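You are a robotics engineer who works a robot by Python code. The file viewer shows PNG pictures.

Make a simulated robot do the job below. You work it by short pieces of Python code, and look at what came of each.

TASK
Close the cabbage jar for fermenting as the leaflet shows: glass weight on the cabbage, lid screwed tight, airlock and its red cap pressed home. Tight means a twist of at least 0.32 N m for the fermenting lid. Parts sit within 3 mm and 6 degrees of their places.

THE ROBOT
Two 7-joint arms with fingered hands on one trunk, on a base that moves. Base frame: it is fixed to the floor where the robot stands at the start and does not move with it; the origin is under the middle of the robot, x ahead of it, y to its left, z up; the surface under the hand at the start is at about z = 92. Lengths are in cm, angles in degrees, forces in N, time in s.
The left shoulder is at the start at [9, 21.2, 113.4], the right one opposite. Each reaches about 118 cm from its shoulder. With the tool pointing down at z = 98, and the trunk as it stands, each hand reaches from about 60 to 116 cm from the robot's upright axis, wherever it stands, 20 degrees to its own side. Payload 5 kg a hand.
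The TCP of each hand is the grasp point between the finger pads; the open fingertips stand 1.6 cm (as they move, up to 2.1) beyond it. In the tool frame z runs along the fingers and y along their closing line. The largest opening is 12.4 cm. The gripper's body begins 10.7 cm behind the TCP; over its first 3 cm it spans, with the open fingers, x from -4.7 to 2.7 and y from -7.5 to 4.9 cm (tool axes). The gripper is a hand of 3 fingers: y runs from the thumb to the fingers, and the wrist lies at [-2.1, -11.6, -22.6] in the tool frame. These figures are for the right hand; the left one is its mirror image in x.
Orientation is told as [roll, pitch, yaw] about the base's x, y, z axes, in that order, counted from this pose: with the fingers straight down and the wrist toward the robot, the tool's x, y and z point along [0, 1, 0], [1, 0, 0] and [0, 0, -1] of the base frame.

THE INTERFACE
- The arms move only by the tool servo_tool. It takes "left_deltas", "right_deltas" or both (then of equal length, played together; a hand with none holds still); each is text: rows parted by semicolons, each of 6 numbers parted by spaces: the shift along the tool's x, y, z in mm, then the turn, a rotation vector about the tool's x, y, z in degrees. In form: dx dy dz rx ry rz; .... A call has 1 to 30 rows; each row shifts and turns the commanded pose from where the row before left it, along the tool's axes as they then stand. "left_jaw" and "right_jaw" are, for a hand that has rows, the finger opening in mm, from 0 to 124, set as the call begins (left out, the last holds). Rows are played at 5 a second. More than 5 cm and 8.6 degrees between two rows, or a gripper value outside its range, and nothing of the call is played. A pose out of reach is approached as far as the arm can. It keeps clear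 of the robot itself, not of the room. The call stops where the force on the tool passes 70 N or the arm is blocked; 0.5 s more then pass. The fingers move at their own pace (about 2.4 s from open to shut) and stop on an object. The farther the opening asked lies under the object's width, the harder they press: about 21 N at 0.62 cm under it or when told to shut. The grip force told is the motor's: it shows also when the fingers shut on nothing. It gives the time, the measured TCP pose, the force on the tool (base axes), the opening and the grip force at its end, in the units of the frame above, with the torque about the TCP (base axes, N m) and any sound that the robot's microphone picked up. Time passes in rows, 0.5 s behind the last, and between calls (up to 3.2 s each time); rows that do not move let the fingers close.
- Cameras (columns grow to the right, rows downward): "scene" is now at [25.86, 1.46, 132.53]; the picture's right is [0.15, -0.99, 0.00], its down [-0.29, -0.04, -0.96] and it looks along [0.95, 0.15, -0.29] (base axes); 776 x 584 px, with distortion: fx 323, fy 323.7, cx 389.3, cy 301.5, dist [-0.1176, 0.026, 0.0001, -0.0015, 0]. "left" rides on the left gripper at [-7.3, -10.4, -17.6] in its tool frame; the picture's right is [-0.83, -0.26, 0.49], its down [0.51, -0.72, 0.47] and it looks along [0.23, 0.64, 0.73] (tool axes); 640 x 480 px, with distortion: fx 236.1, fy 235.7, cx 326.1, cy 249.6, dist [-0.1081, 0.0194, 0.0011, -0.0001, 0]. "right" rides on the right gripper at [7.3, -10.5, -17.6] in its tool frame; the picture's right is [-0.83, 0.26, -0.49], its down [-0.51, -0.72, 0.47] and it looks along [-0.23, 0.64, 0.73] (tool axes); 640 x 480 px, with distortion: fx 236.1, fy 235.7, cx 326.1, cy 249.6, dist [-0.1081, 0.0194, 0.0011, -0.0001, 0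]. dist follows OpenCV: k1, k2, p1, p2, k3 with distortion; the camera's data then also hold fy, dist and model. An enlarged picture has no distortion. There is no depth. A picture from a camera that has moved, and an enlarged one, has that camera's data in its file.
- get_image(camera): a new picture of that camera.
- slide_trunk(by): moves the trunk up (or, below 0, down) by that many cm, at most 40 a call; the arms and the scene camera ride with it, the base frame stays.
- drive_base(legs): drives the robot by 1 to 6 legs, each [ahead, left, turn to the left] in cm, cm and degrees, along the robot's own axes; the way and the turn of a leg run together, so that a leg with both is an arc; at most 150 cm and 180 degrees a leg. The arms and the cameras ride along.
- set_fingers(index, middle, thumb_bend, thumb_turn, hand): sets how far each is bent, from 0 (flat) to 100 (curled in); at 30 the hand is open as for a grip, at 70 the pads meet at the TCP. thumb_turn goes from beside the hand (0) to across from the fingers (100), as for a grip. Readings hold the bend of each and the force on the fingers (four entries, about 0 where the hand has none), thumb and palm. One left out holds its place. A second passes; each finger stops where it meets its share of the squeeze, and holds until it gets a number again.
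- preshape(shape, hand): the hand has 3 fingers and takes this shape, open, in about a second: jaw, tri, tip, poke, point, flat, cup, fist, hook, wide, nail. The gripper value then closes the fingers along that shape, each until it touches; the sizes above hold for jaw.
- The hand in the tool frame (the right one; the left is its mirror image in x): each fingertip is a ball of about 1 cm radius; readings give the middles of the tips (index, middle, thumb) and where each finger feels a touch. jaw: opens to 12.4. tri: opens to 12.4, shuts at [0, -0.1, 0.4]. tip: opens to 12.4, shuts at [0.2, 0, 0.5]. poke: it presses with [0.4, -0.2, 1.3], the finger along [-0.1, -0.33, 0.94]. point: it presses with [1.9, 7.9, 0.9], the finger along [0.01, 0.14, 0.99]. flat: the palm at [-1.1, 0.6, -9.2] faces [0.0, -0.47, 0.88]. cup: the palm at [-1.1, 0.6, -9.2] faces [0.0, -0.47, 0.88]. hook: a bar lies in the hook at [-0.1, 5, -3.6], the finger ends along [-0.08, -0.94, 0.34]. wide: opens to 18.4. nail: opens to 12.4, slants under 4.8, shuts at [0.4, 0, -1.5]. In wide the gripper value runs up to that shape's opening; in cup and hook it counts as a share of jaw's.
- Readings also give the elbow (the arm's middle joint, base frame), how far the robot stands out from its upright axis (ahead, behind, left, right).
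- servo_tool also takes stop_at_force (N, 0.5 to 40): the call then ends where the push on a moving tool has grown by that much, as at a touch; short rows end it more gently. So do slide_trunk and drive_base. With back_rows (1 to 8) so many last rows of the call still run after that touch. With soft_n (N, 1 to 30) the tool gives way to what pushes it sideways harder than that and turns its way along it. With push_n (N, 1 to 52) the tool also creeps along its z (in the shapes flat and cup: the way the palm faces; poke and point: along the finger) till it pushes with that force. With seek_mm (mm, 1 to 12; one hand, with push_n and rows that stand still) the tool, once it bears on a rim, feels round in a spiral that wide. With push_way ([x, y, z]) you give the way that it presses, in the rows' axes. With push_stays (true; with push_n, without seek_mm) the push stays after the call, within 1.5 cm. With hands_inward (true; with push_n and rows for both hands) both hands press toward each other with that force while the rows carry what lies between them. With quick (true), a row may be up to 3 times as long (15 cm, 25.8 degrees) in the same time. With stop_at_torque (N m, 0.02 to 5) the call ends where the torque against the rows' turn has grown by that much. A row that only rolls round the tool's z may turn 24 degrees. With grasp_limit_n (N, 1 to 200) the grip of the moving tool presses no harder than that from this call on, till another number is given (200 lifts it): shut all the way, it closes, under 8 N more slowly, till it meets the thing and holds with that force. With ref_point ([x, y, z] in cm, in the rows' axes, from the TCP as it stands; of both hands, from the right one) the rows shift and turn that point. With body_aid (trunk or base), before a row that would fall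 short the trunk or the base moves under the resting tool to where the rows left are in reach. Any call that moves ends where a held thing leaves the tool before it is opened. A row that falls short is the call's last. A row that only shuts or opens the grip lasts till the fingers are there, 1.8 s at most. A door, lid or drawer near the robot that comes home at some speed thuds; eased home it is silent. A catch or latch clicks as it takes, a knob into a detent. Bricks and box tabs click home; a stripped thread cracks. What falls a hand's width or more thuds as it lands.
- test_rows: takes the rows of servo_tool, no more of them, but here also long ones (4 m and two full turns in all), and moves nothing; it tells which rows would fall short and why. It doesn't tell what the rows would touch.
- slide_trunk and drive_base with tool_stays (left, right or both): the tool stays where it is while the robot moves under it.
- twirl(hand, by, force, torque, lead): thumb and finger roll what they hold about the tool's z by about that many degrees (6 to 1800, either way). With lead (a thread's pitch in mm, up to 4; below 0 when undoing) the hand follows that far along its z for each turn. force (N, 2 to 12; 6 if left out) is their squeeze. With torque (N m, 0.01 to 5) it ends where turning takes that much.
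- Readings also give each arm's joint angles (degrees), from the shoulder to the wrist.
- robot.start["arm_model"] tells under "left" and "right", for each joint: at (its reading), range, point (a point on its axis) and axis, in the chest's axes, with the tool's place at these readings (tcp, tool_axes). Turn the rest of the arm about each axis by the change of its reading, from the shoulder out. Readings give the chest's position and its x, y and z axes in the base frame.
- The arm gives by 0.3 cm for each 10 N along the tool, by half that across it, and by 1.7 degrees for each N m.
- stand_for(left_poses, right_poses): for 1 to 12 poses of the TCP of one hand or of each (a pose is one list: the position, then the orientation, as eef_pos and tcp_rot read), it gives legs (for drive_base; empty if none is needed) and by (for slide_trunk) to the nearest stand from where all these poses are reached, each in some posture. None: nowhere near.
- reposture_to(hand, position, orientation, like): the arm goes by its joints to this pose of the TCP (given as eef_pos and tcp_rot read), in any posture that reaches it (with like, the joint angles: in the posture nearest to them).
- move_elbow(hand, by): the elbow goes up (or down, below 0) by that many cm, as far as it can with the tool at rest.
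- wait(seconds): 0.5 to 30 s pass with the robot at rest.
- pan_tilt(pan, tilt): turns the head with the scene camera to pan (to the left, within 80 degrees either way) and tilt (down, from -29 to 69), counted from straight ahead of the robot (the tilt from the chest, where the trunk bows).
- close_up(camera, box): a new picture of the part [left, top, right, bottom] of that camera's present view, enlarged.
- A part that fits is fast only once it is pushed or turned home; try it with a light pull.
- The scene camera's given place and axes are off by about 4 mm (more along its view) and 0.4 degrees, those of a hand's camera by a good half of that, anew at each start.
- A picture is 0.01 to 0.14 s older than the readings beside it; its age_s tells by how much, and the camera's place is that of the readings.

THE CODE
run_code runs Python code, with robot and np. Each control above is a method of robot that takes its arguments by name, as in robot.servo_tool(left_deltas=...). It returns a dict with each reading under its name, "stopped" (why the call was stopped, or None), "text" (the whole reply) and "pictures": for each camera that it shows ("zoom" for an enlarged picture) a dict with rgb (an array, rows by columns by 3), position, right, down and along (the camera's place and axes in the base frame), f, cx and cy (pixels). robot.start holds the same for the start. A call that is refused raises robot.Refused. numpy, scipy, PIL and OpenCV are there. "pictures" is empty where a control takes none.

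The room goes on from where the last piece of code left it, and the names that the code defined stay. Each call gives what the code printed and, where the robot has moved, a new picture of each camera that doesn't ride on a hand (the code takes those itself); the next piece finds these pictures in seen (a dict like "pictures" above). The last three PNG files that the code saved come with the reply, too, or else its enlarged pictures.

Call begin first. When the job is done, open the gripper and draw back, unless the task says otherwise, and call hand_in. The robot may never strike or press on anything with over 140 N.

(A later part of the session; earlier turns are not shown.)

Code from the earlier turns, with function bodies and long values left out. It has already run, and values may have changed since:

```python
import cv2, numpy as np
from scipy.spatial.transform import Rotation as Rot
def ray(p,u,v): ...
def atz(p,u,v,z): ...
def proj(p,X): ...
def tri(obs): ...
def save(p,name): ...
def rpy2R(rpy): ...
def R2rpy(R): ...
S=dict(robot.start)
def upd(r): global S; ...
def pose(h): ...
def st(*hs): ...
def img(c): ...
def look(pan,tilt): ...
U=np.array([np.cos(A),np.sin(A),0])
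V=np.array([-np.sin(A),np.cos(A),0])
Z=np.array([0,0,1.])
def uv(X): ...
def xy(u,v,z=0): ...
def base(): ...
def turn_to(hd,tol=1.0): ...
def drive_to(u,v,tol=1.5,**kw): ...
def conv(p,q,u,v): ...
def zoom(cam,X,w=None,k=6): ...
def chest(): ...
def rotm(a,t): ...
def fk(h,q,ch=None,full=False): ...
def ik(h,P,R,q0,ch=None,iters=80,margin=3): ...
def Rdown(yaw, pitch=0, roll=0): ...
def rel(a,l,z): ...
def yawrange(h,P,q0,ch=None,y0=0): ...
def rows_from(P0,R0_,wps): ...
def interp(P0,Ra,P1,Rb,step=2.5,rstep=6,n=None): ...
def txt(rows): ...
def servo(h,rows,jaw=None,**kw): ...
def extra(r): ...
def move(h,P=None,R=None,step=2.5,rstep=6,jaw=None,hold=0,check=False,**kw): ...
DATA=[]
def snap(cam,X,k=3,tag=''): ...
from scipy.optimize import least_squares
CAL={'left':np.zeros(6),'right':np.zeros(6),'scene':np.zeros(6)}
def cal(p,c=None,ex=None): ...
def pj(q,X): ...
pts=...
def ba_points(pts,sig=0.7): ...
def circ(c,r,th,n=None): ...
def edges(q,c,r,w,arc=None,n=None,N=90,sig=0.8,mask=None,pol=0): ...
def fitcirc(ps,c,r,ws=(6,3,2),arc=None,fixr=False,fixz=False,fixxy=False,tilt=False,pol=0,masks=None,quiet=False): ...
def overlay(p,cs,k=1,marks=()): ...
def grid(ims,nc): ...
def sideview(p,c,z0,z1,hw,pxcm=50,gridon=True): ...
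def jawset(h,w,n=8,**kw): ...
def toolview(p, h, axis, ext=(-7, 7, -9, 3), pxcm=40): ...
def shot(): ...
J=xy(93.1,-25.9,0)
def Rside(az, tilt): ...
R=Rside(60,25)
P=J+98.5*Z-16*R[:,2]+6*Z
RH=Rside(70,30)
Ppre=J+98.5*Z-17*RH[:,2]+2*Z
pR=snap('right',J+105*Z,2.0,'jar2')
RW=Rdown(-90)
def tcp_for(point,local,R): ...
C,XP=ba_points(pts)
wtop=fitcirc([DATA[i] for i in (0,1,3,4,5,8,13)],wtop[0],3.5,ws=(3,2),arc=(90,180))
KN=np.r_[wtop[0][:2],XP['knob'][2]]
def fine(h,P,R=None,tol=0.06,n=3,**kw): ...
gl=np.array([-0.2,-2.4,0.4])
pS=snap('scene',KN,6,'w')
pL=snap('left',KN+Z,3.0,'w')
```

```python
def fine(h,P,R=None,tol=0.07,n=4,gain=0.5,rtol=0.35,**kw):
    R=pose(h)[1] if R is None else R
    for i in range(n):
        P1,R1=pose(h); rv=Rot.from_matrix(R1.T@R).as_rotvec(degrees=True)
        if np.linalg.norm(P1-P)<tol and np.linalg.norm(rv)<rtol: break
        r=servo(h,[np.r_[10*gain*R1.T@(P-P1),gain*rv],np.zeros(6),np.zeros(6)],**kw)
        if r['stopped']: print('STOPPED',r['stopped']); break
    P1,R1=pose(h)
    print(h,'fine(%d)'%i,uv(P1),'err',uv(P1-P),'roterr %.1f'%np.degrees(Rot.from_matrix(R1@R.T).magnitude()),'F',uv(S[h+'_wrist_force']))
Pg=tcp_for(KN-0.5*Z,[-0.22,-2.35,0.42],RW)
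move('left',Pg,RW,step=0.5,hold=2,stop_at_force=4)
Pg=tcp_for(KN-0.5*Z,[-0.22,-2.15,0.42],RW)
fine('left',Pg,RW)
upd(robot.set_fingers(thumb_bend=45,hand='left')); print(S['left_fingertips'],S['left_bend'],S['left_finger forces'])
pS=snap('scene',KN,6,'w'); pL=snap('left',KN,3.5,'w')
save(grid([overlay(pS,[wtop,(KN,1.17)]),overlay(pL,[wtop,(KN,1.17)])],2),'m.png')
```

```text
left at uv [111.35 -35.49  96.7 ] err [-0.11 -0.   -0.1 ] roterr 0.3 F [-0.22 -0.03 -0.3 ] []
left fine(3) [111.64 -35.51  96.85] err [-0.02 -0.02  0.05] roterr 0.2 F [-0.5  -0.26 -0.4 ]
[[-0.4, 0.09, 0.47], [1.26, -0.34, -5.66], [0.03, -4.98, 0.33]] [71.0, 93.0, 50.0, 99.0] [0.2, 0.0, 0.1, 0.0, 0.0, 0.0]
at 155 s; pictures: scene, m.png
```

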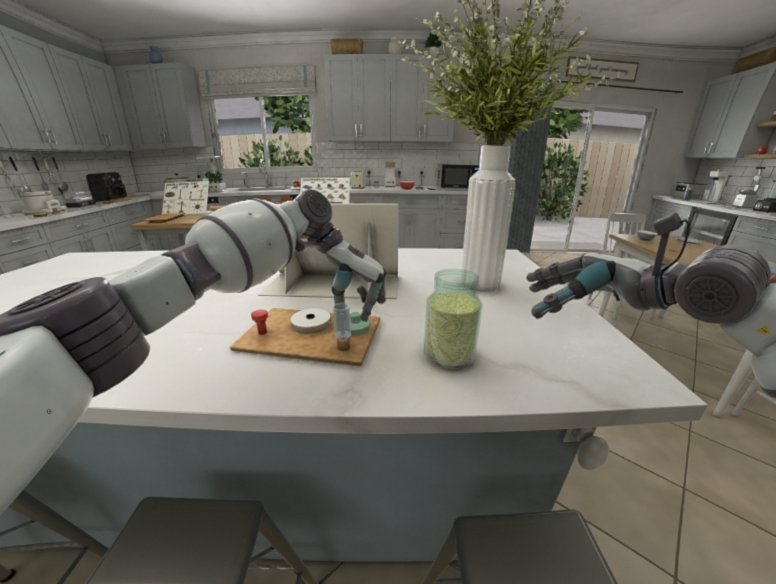

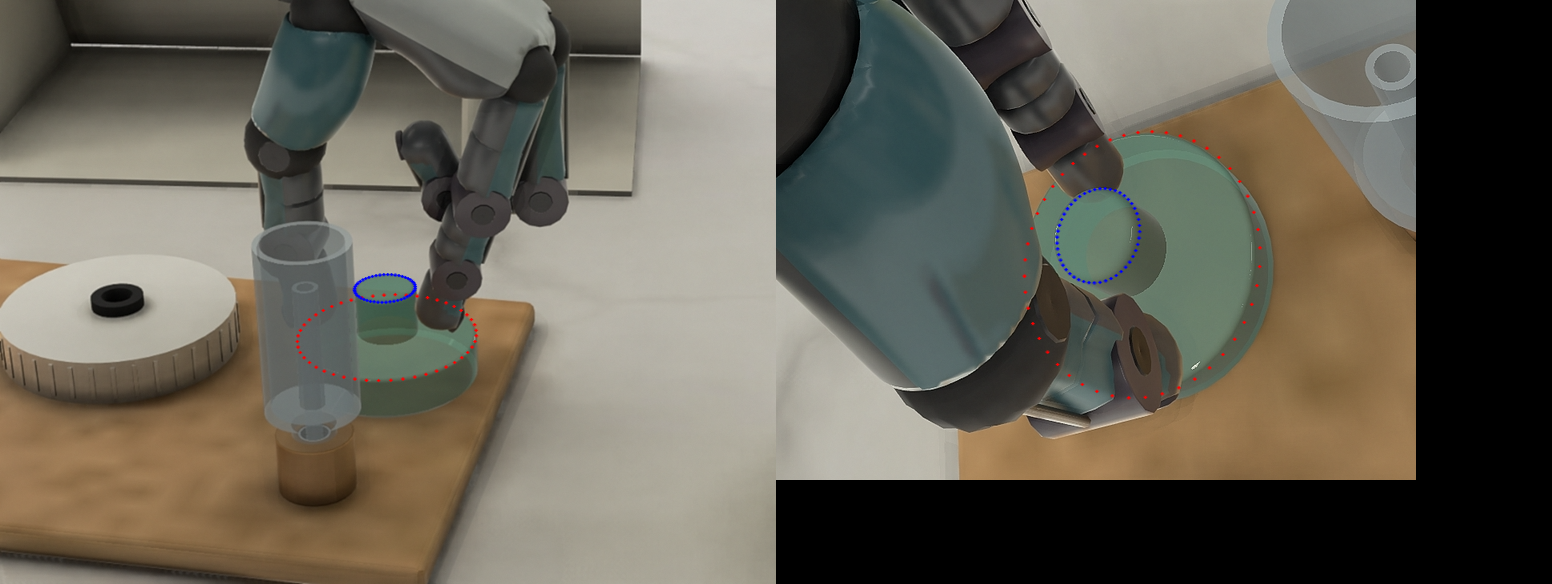

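```python
r=servo('left',[np.zeros(6)],grasp_limit_n=10); print(S['left_shape'],S['left_fingertips'])
for tb in (51,55,60):
    r=upd(robot.set_fingers(thumb_bend=tb,hand='left')); print(tb,S['left_fingertips'],S['left_bend'],S['left_finger forces'],S['left_grip_force'],extra(r))
print(r['text'])
pS=snap('scene',KN,6,'w'); pL=snap('left',KN,3.5,'w')
save(grid([overlay(pS,[wtop,(KN,1.17)]),overlay(pL,[wtop,(KN,1.17)])],2),'m.png')
```

```text
fingers [[-0.4, 0.09, 0.47], [1.26, -0.34, -5.66], [0.03, -4.98, 0.33]]
51 [[-0.4, 0.09, 0.47], [1.26, -0.34, -5.66], [-0.01, -4.16, 0.38]] [71.0, 93.0, 57.0, 100.0] [0.4, 0.1, 0.0, 0.0, 1.2, 0.0] 0.3 []
55 [[-0.4, 0.09, 0.47], [1.26, -0.34, -5.66], [0.12, -4.22, 0.4]] [71.0, 93.0, 57.0, 100.0] [0.2, 0.0, 0.0, 0.1, 0.0, 0.0] 0.9 []
60 [[-0.4, 0.41, 0.52], [1.26, -0.34, -5.66], [0.18, -3.44, 0.4]] [70.0, 93.0, 60.0, 100.0] [4.0, 0.0, 0.0, 0.1, 5.0, 0.0] 4.7 []
time: 158.0
left_eef_pos: [117.2, -0.09, 96.89]
left_tcp_rot: [0.0, 0.1, -162.3]
left_wrist_force: [1.3, 0.4, 1.0]
left_mean force: [0.73, 0.07, 0.46]
left_ft_torque: [-0.01, -0.02, 0.02]
left_gripper_width: 2.45
left_grip_force: 4.7
left_shape: fingers
left_bend: [70.0, 93.0, 60.0, 100.0]
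left_finger forces: [4.0, 0.0, 0.0, 0.1, 5.0, 0.0]
left_fingertips: [[-0.4, 0.41, 0.52], [1.26, -0.34, -5.66], [0.18, -3.44, 0.4]]
left_touch: [[-0.19, -0.27, 0.51], -, [-0.01, -2.6, 0.4]]
left_joint angles: [122.1, 21.7, -76.5, 52.2, 112.7, -80.5, -60.3]
left_elbow: [134.64, 44.72, 112.94]
right_eef_pos: [81.87, 4.18, 108.71]
right_tcp_rot: [60.0, 0.0, -92.3]
right_wrist_force: [-0.5, 0.1, -0.1]
right_mean force: [-0.02, -0.09, -0.08]
right_ft_torque: [-0.01, 0.02, -0.03]
right_gripper_width: 12.37
right_grip_force: 0.1
right_shape: jaw
right_bend: [30.0, 30.0, 30.0, 97.0]
right_finger forces: [0.0, 0.1, 0.0, 0.1, 0.1, 0.1]
right_fingertips: [[0.86, 7.05, 0.4], [-1.6, 7.17, 0.54], [0.0, -7.22, 0.24]]
right_joint angles: [77.1, 66.3, -26.7, 115.7, -108.6, 48.4, -98.7]
right_elbow: [30.54, 42.76, 100.45]
trunk travel left (down, up): [-32.5, 23.8]
robot x, y, heading: [84.34, 86.12, -72.7]
stands out: [100.0, 29.0, 44.5, 73.8]
chest position: [86.35, 79.25, 114.58]
chest axes: [[0.2499, -0.7927, -0.556], [0.9537, 0.3007, -0.0001], [0.1673, -0.5302, 0.8312]]
head pan, tilt: [0.0, 25.0]
at 158 s; pictures: scene, m.png
```

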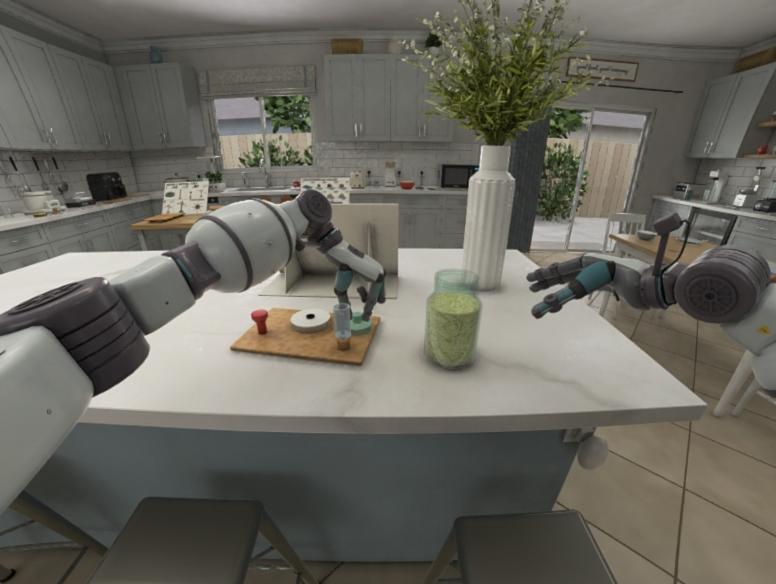

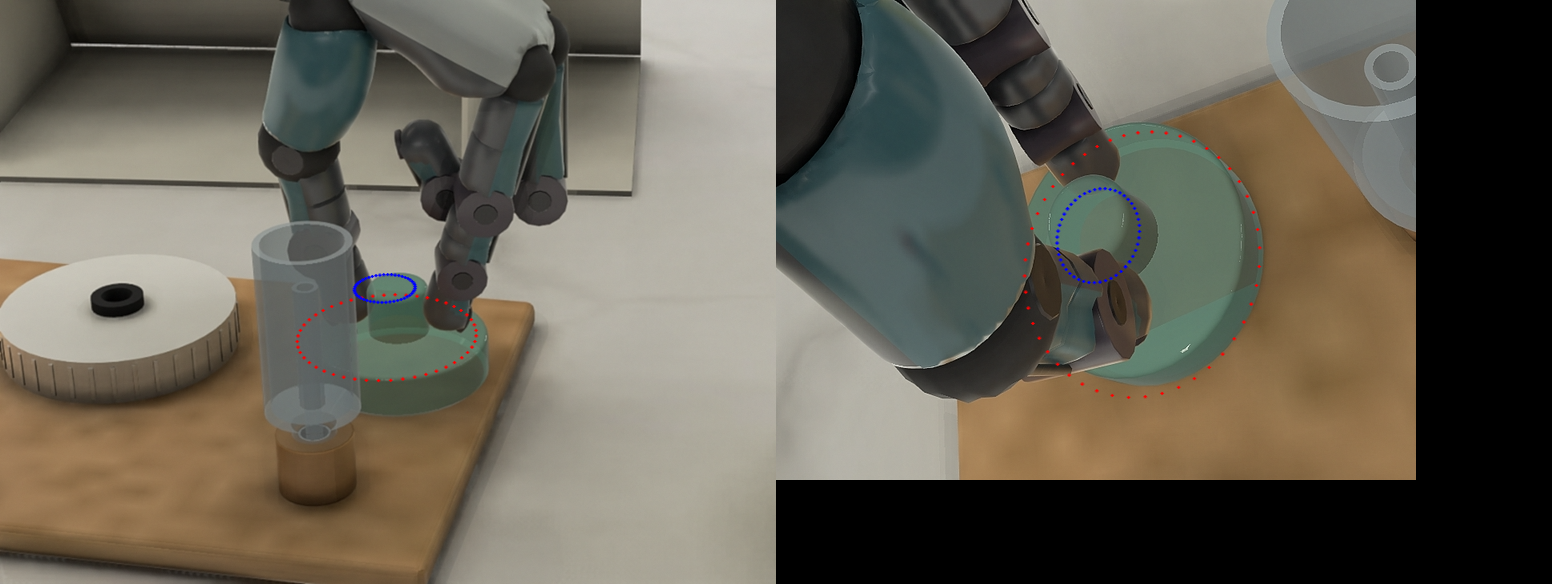

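```python
def fst(h): print(h,S[h+'_fingertips'],S[h+'_bend'],'ff',S[h+'_finger forces'],'touch',S.get(h+'_touch'),'g',S[h+'_grip_force'],'w',S[h+'_gripper_width'])
r=upd(robot.set_fingers(thumb_bend=62,hand='left')); fst('left')
r=move('left',pose('left')[0]+1.2*Z,RW,step=0.3,hold=2); fst('left')
r=upd(robot.wait(seconds=2)); fst('left'); print(S['left_wrist_force'],S.get('left_mean force'))
pS=snap('scene',KN,6,'w'); pL=snap('left',KN+Z,3.5,'w')
save(grid([pS['rgb'],pL['rgb']],2),'m.png')
```

```text
left [[-0.39, 0.47, 0.5], [1.26, -0.34, -5.66], [0.3, -3.39, 0.38]] [69.0, 93.0, 57.0, 100.0] ff [4.9, 0.1, 0.1, 0.0, 6.4, 0.0] touch [[-0.42, -0.21, 0.5], None, [-0.04, -2.56, 0.51]] g 5.1 w 2.38
left at uv [111.66 -35.66  98.13] err [-0.03 -0.03  0.1 ] roterr 0.2 F [-0.42  0.66 -2.7 ] []
left [[-0.46, 0.69, 0.56], [1.26, -0.34, -5.66], [0.13, -3.18, 0.43]] [67.0, 93.0, 58.0, 100.0] ff [5.0, 0.0, 0.1, 0.0, 4.7, 0.1] touch [[-0.33, -0.15, 0.55], None, [-0.07, -2.34, 0.45]] g 4.9 w 2.39
left [[-0.46, 0.69, 0.56], [1.26, -0.34, -5.66], [0.13, -3.18, 0.43]] [67.0, 93.0, 58.0, 100.0] ff [4.9, 0.0, 0.0, 0.0, 4.8, 0.0] touch [[-0.29, -0.07, 0.57], None, [-0.08, -2.42, 0.52]] g 5.3 w 2.39
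[-0.2, 0.6, -1.7] [-0.04, -0.19, -2.2]
at 163 s; pictures: scene, m.png
```

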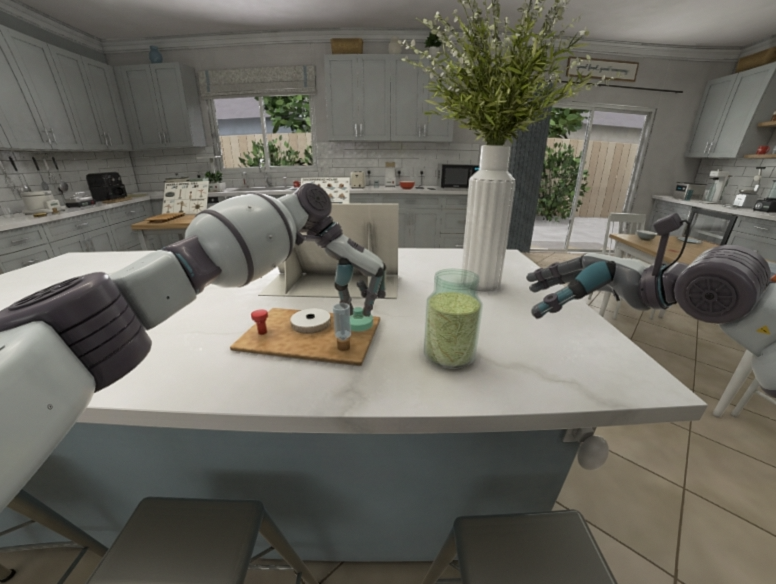

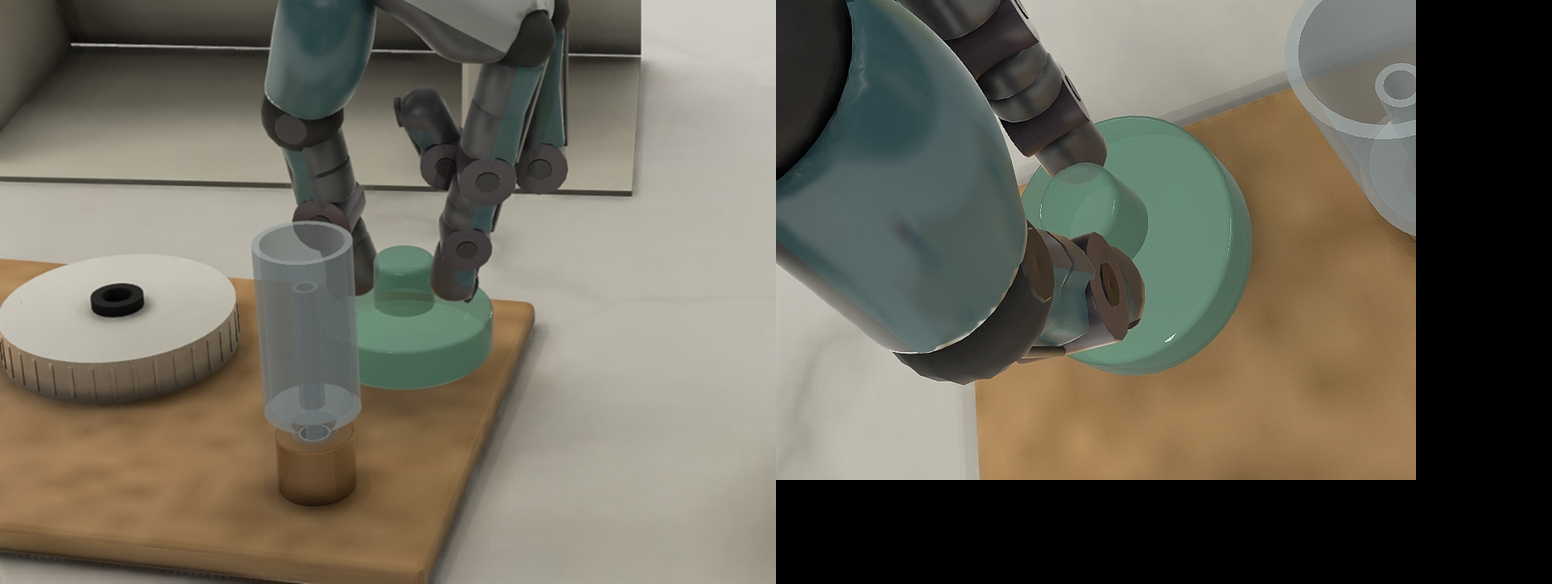

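```python
r=move('left',pose('left')[0]-0.7*Z,RW,step=0.3,hold=2)
for tb in (61,60,59,58,57,56,55,54,53,52,51):
    r=upd(robot.set_fingers(thumb_bend=tb,hand='left')); ft=S['left_fingertips']
    print(tb,ft[0],ft[2],S['left_finger forces'],S.get('left_mean force'),S['left_eef_pos'],extra(r),r['stopped'])
    if S['left_finger forces'][4]<0.5: break
pS=snap('scene',KN,6,'w'); pL=snap('left',KN+Z,3.5,'w')
w2=fitcirc([pS,pL],wtop[0]-0.2*U,3.49,ws=(8,4,2),arc=(90,180),fixr=True,fixz=True)
save(grid([overlay(pS,[w2]),overlay(pL,[w2])],2),'m.png')
P,R=pose('left'); print('weight in tool',R.T@(w2[0]-P))
```

```text
left at uv [111.77 -35.74  97.36] err [ 0.09 -0.09 -0.07] roterr 0.2 F [ 0.5   0.58 -2.8 ] []
61 [-0.33, 0.93, 0.6] [0.25, -2.72, 0.43] [8.3, 0.0, 0.0, 0.0, 8.4, 0.0] [-0.06, 0.18, -2.38] [117.34, -0.28, 97.38] [] None
60 [-0.37, 0.76, 0.58] [0.1, -2.98, 0.38] [5.0, 0.1, 0.0, 0.1, 4.8, 0.0] [0.17, -0.14, -2.04] [117.34, -0.28, 97.37] [] None
59 [-0.37, 0.76, 0.58] [0.03, -3.23, 0.38] [1.0, 0.0, 0.1, 0.0, 0.7, 0.0] [-0.22, -0.08, -0.73] [117.29, -0.26, 97.41] [] None
58 [-0.37, 0.76, 0.58] [0.04, -3.25, 0.34] [1.1, 0.2, 0.0, 0.1, 1.7, 0.0] [0.57, -0.21, 0.12] [117.3, -0.27, 97.38] [] None
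57 [-0.37, 0.76, 0.58] [0.06, -3.41, 0.39] [0.6, 0.0, 0.1, 0.1, 0.0, 0.0] [0.2, -0.08, 0.22] [117.27, -0.18, 97.28] [] None
circle uv [113.81 -35.09  94.79] r 3.49 tilt [0. 0.] n [9, 26] med res 0.72
weight in tool [-0.55 -2.08  2.49]
at 169 s; pictures: scene, m.png
```

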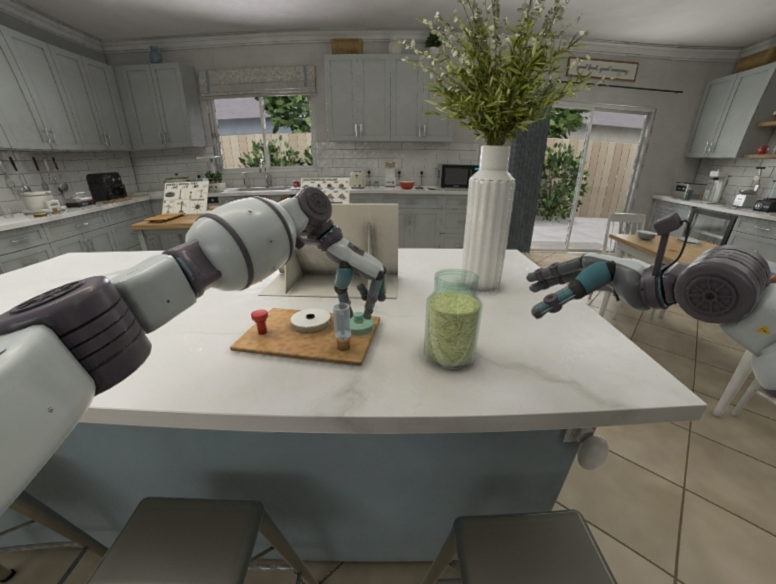

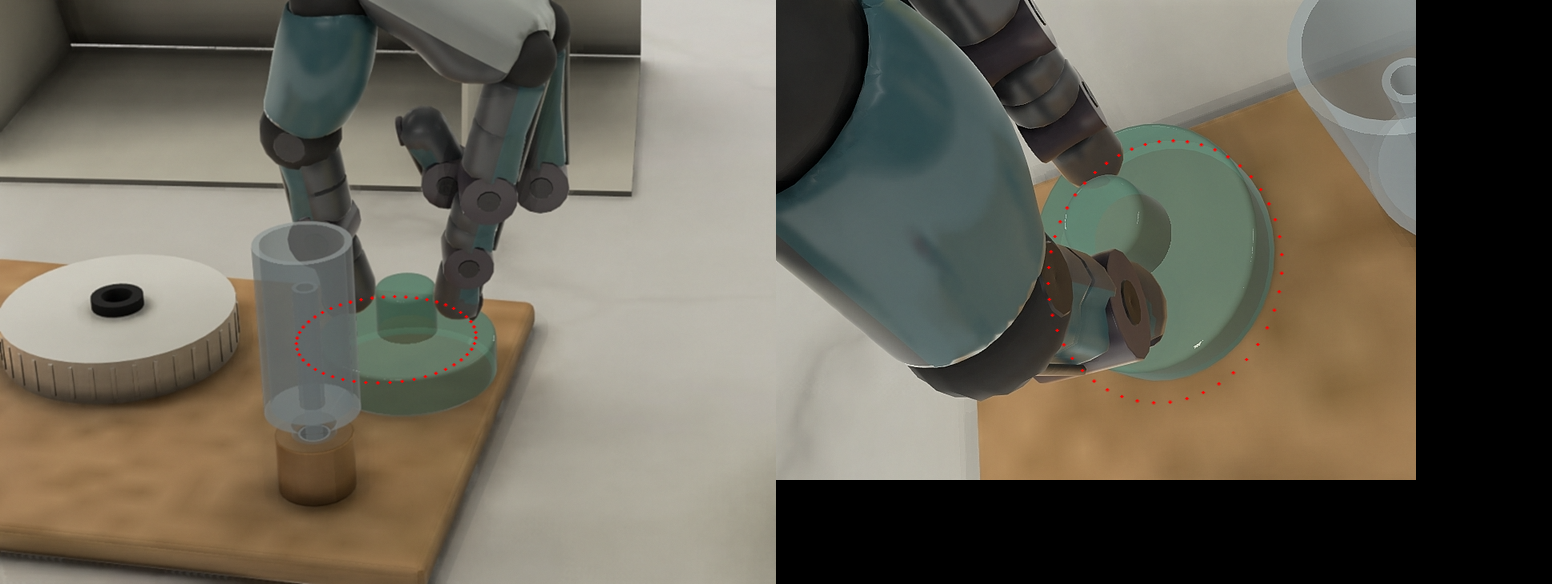

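```python
w2=fitcirc([pS,pL],xy(113.05,-35.3,94.79),3.49,ws=(5,3,2),arc=(60,180),fixr=True,fixz=True)
P,R=pose('left'); print('weight in tool',R.T@(w2[0]-P))
upd(robot.set_fingers(thumb_bend=55,hand='left')); fst('left')
Pg=tcp_for(np.r_[w2[0][:2],97.03],[-0.15,-1.3,0],RW)
fine('left',Pg,RW)
for tb in (58,60,61):
    r=upd(robot.set_fingers(thumb_bend=tb,hand='left')); fst('left')
r=move('left',pose('left')[0]+1.2*Z,RW,step=0.3,hold=4); fst('left'); print(S.get('left_mean force'))
pS=snap('scene',KN,6,'w'); pL=snap('left',KN+Z,3.5,'w')
save(grid([pS['rgb'],pL['rgb']],2),'m.png')
```

```text
circle uv [112.99 -35.42  94.79] r 3.49 tilt [0. 0.] n [26, 31] med res 0.85
weight in tool [-0.22 -1.27  2.49]
left [[-0.37, 0.76, 0.58], [1.26, -0.34, -5.66], [0.01, -3.49, 0.31]] [66.0, 93.0, 57.0, 100.0] ff [0.9, 0.0, 0.0, 0.0, 0.1, 0.0] touch [[-0.17, -0.12, 0.64], None, None] g 0.3 w 2.71
left fine(3) [111.67 -35.58  96.99] err [-0.02 -0.01 -0.04] roterr 0.2 F [-0.7   0.43 -0.4 ]
left [[-0.3, 0.95, 0.64], [1.26, -0.34, -5.66], [0.12, -3.2, 0.37]] [65.0, 93.0, 58.0, 100.0] ff [1.7, 0.0, 0.0, 0.1, 2.5, 0.0] touch [[-0.26, 0.0, 0.59], None, [0.0, -2.13, 0.54]] g 2.2 w 2.52
left [[-0.35, 1.13, 0.69], [1.26, -0.34, -5.66], [0.04, -2.7, 0.39]] [63.0, 93.0, 61.0, 100.0] ff [5.7, 0.1, 0.1, 0.0, 6.5, 0.1] touch [[-0.19, 0.42, 0.66], None, [-0.04, -1.87, 0.37]] g 5.9 w 2.36
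left [[-0.36, 1.14, 0.72], [1.26, -0.34, -5.66], [0.06, -2.7, 0.46]] [63.0, 93.0, 62.0, 100.0] ff [5.9, 0.0, 0.1, 0.0, 7.0, 0.0] touch [[-0.2, 0.54, 0.73], None, [0.01, -1.82, 0.56]] g 6.5 w 2.34
left at uv [111.77 -35.71  98.25] err [-0.01 -0.09 -0.11] roterr 0.3 F [ 0.16  0.16 -2.4 ] []
left [[-0.31, 1.3, 0.7], [1.26, -0.34, -5.66], [0.03, -2.61, 0.41]] [62.0, 93.0, 62.0, 100.0] ff [5.6, 0.0, 0.1, 0.0, 5.5, 0.0] touch [[-0.21, 0.62, 0.71], None, [0.02, -1.72, 0.52]] g 5.5 w 2.38
[0.29, -0.03, -2.01]
at 178 s; pictures: scene, m.png
```

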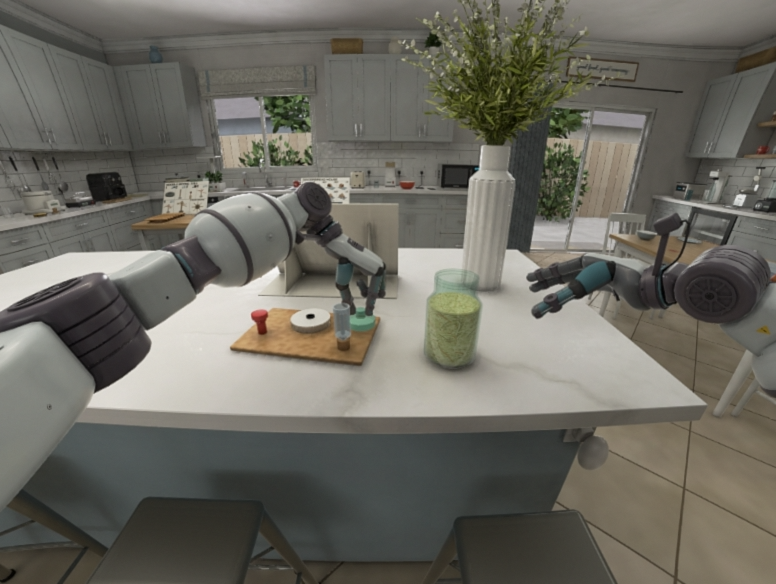

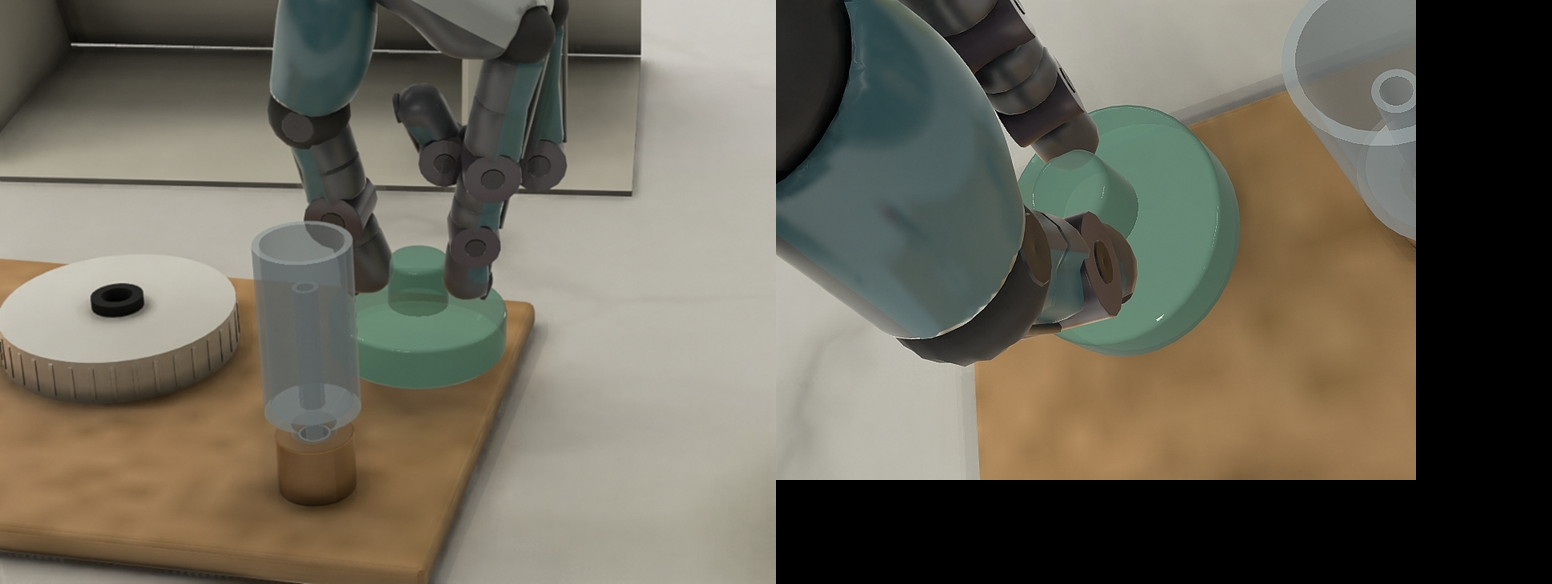

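```python
r=upd(robot.set_fingers(thumb_bend=62,hand='left')); fst('left')
r=upd(robot.wait(seconds=3)); fst('left')
r=move('left',pose('left')[0]+1.5*Z,RW,step=0.4,hold=2); fst('left')
r=move('left',pose('left')[0]+3*Z,RW,step=0.5,hold=2); fst('left')
```

```text
left [[-0.23, 1.42, 0.74], [1.26, -0.34, -5.66], [0.06, -2.38, 0.31]] [61.0, 93.0, 61.0, 100.0] ff [6.9, 0.0, 0.0, 0.0, 6.6, 0.0] touch [[-0.17, 0.66, 0.47], None, [-0.02, -1.56, 0.38]] g 6.8 w 2.3
left [[-0.23, 1.42, 0.74], [1.26, -0.34, -5.66], [0.06, -2.38, 0.31]] [61.0, 93.0, 61.0, 100.0] ff [7.0, 0.1, 0.0, 0.0, 6.7, 0.0] touch [[-0.19, 0.63, 0.46], None, [0.0, -1.64, 0.37]] g 6.7 w 2.3
left at uv [111.85 -35.7   99.81] err [0.08 0.01 0.08] roterr 0.4 F [-0.36  1.16 -2.4 ] []
left [[-0.23, 1.42, 0.74], [1.26, -0.34, -5.66], [0.06, -2.38, 0.31]] [61.0, 93.0, 61.0, 100.0] ff [7.0, 0.0, 0.0, 0.0, 6.8, 0.0] touch [[-0.19, 0.74, 0.45], None, [0.04, -1.57, 0.49]] g 6.7 w 2.3
left at uv [111.79 -35.64 102.66] err [-0.06  0.06 -0.15] roterr 0.3 F [ 0.19  0.26 -2.9 ] []
left [[-0.23, 1.42, 0.74], [1.26, -0.34, -5.66], [0.06, -2.38, 0.31]] [61.0, 93.0, 61.0, 100.0] ff [7.0, 0.0, 0.0, 0.1, 6.6, 0.0] touch [[-0.24, 0.66, 0.44], None, [0.0, -1.63, 0.4]] g 7.5 w 2.3
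at 185 s; pictures: scene
```

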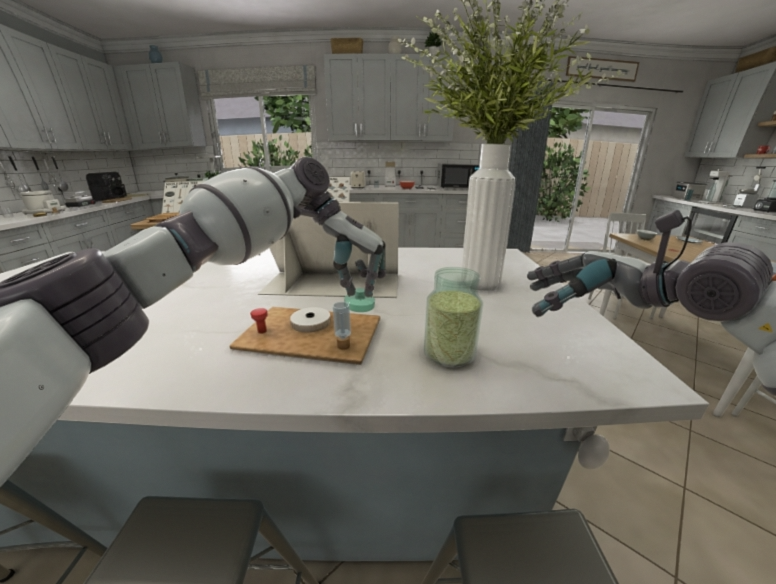

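```python
Pover=tcp_for(J+116*Z,[-0.1,-0.5,0],RW)
P0=pose('left')[0]
r=move('left',np.r_[P0[:2],116],RW,step=1.0); fst('left')
r=move('left',Pover,RW,check=True)
r=move('left',Pover,RW,step=1.0,hold=3); fst('left'); st('left')
pS=snap('scene',J+111*Z,5,'wj'); pL=snap('left',J+112*Z,2.4,'wj'); pR=snap('right',J+111*Z,2.6,'wj')
save(grid([pS['rgb'],pL['rgb'],pR['rgb']],2),'m.png')
```

```text
left at uv [111.7  -35.64 115.89] err [-0.09 -0.   -0.11] roterr 0.3 F [-0.61 -1.27 -3.6 ] []
left [[-0.23, 1.42, 0.74], [1.26, -0.34, -5.66], [0.06, -2.38, 0.31]] [61.0, 93.0, 61.0, 100.0] ff [6.9, 0.1, 0.0, 0.0, 6.6, 0.1] touch [[-0.26, 0.71, 0.46], None, [0.02, -1.52, 0.42]] g 7.4 w 2.3
test: every row is in reach
left fingertips at the last pose, as now bent (base frame): [[94.8, 3.1, 115.6], [97.0, 2.2, 122.0], [98.4, 4.0, 116.0]]
left at uv [ 92.55 -25.96 116.35] err [-0.05  0.04  0.35] roterr 0.3 F [-0.22 -0.35 -1.6 ] []
left [[-0.23, 1.42, 0.74], [1.26, -0.34, -5.66], [0.06, -2.38, 0.31]] [61.0, 93.0, 61.0, 100.0] ff [6.6, 0.1, 0.0, 0.0, 6.3, 0.0] touch [[-0.11, 0.68, 0.71], None, [-0.17, -1.46, 0.43]] g 5.6 w 2.25
t 194.4 stopped: None base [84.34, 86.12, -72.7] out [90.7, 28.8, 36.8, 73.7] trunk [-32.9, 23.4]
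  left pos [96.07, 3.24, 116.35] rot [-0.1, -0.3, -162.5] F [-0.1, -0.4, -1.6] T [0.0, 0.02, -0.01] w 2.25 g 5.6
    q [133.3, 11.8, -73.5, 60.5, 112.5, -81.3, -37.4] elb [127.15, 41.39, 122.97] ff [6.6, 0.1, 0.0, 0.0, 6.3, 0.0]
at 194 s; pictures: scene, m.png
```

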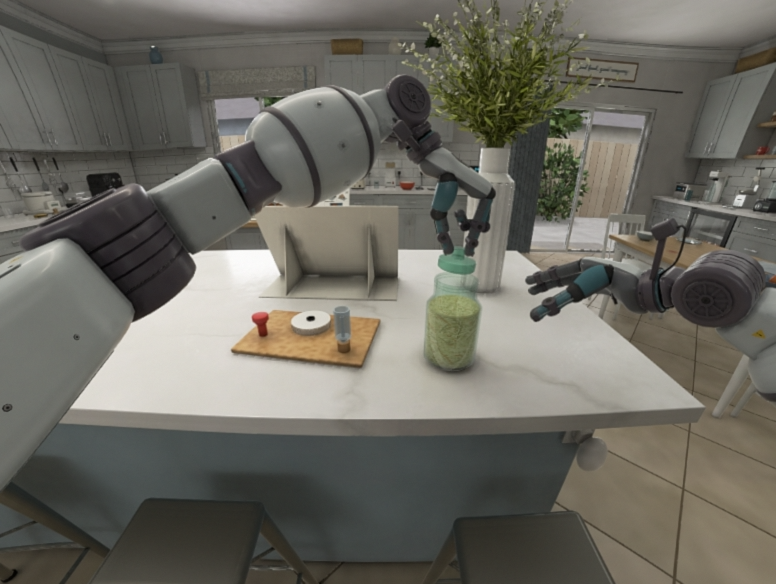

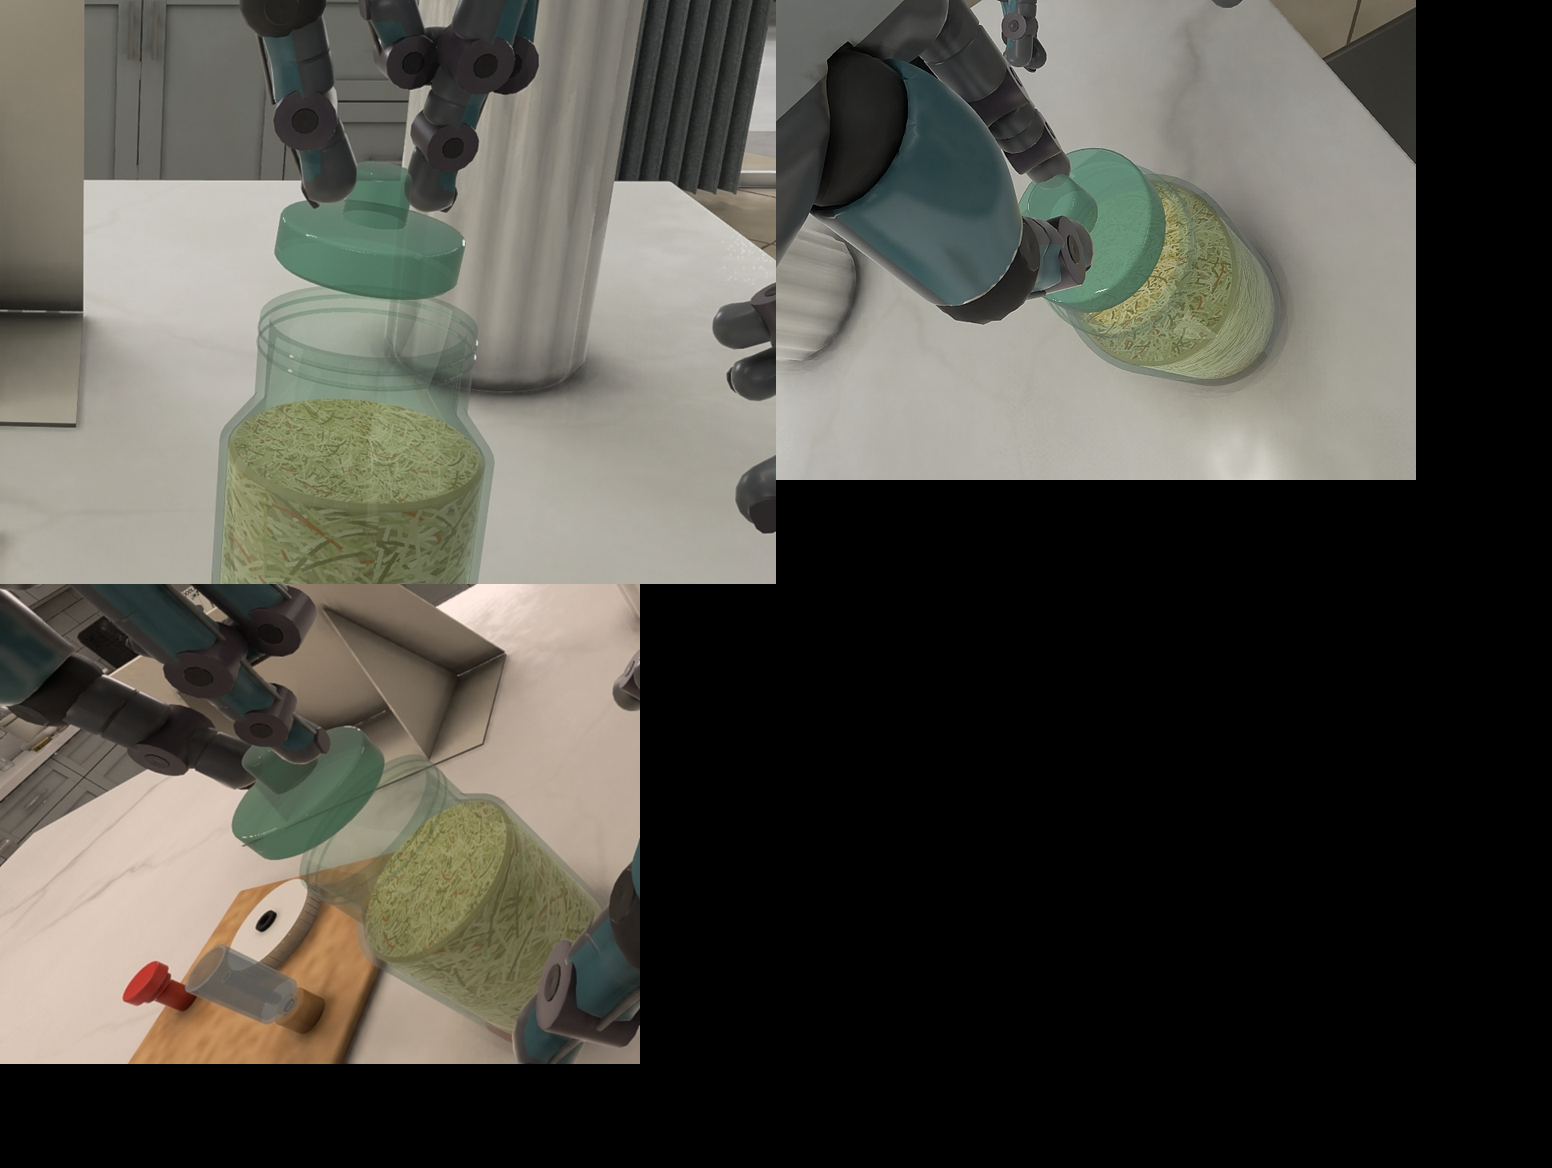

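```python
def fitbody(ps,c,model,n=None,ws=(6,3,2),free=(1,1,1,1,1),masks=None,quiet=False,name='',freedims=False,N=120):
    # model: list of (h along axis, r, arc, pol[, view indices])
    qs=[cal(p) for p in ps]; n=Z if n is None else n
    x=np.r_[uv(c),(n@U)/n[2],(n@V)/n[2],np.array([[m[0],m[1]] for m in model]).ravel()]
    fr=np.r_[np.array(free,bool),np.zeros(2*len(model),bool) if freedims is False else np.array(freedims,bool).ravel()]
    def cs(x):
        nn=Z+x[3]*U+x[4]*V; nn/=np.linalg.norm(nn); c=xy(*x[:3])
        return [(c+x[5+2*j]*nn,x[6+2*j],nn) for j in range(len(model))]
    for w in ws:
        E=[(k,j,edges(q,cc[0],cc[1],w,m[2],cc[2],N=N,pol=m[3],mask=None if masks is None else masks[k])) for k,q in enumerate(qs) for j,(cc,m) in enumerate(zip(cs(x),model)) if len(m)<5 or k in m[4]]
        def f(y):
            xx=x.copy(); xx[fr]=y; C=cs(xx)
            return np.concatenate([((pj(qs[k],circ(C[j][0],C[j][1],e[:,0],C[j][2]))-e[:,1:3])*e[:,3:5]).sum(1) for k,j,e in E if len(e)])
        s=least_squares(f,x[fr],loss='cauchy',f_scale=0.7); x[fr]=s.x
    if not quiet: print(name,'uv',x[:3],'tilt u,v',np.degrees(np.arctan(x[3:5])),'dims',x[5:],'n',len(s.fun),'med %.2f'%np.median(np.abs(s.fun)))
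    C=cs(x); return dict(c=xy(*x[:3]),n=C[0][2],circles=C,x=x)
WM=[(0,3.49,(100,180),0),(-1.55,3.49,(0,80),0)]
JM=[(0,4.15,(100,180),1),(-5.7,5.02,(100,180),0)]
views3=[pS,pL,pR]
w=fitbody(views3,J+113.9*Z+0.3*U,WM,n=Z-0.06*U,ws=(10,6,3,2),name='weight')
jf=fitbody([DATA[i] for i in (2,7,9,10,12)]+[pS,pR],J+109.95*Z,JM,ws=(4,3,2),free=(1,1,1,0,0),freedims=[[0,1],[1,1]],name='jar')
save(grid([overlay(p,w['circles']+jf['circles']) for p in views3],2),'m.png')
```

```text
weight uv [ 93.32 -25.85 113.88] tilt u,v [-3.97 -4.5 ] dims [ 0.    3.49 -1.55  3.49] n 164 med 0.60
jar uv [ 93.25 -26.04 109.75] tilt u,v [0. 0.] dims [ 0.    4.2  -5.57  5.12] n 581 med 0.60
at 194 s; pictures: m.png
```

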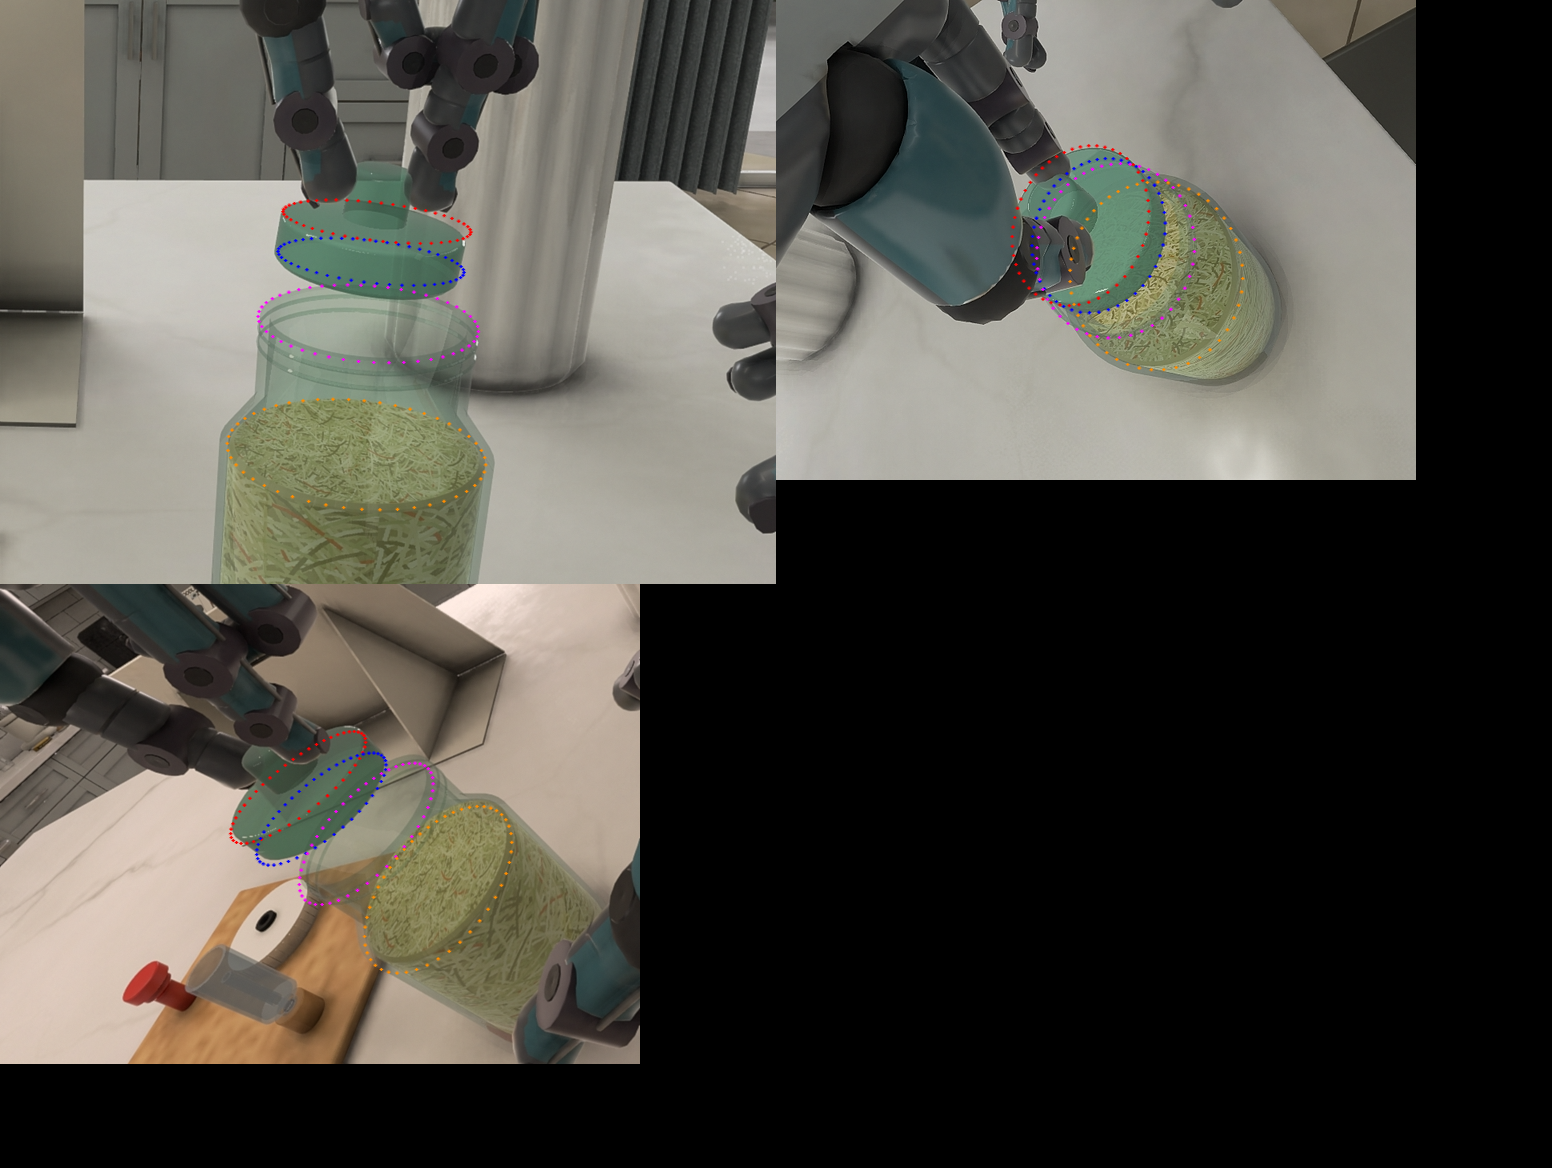

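```python
upd(robot.wait(seconds=1))
pS=snap('scene',J+111*Z,6,'wj'); pL=snap('left',J+112*Z,3,'wj'); pR=snap('right',J+110*Z,3.2,'wj')
views3=[pS,pL,pR]
w=fitbody(views3,xy(93.45,-25.9,113.75),WM,n=Z-0.07*U,ws=(7,5,3,2),name='weight')
save(np.hstack([sideview(p,J,102,117.5,6.5,60) for p in (pS,pR)]),'s.png')
save(grid([overlay(p,w['circles']) for p in views3],3)[:, :2000],'m.png')
for p in (pS,pR): d=J-cal(p)['position']; print(uv(d)[:2]/np.linalg.norm(d[:2]))
```

```text
weight uv [ 93.25 -25.84 113.69] tilt u,v [-3.51  2.53] dims [ 0.    3.49 -1.55  3.49] n 144 med 0.49
[-0.22 -0.97]
[ 0.75 -0.67]
at 195 s; pictures: scene, s.png, m.png
```

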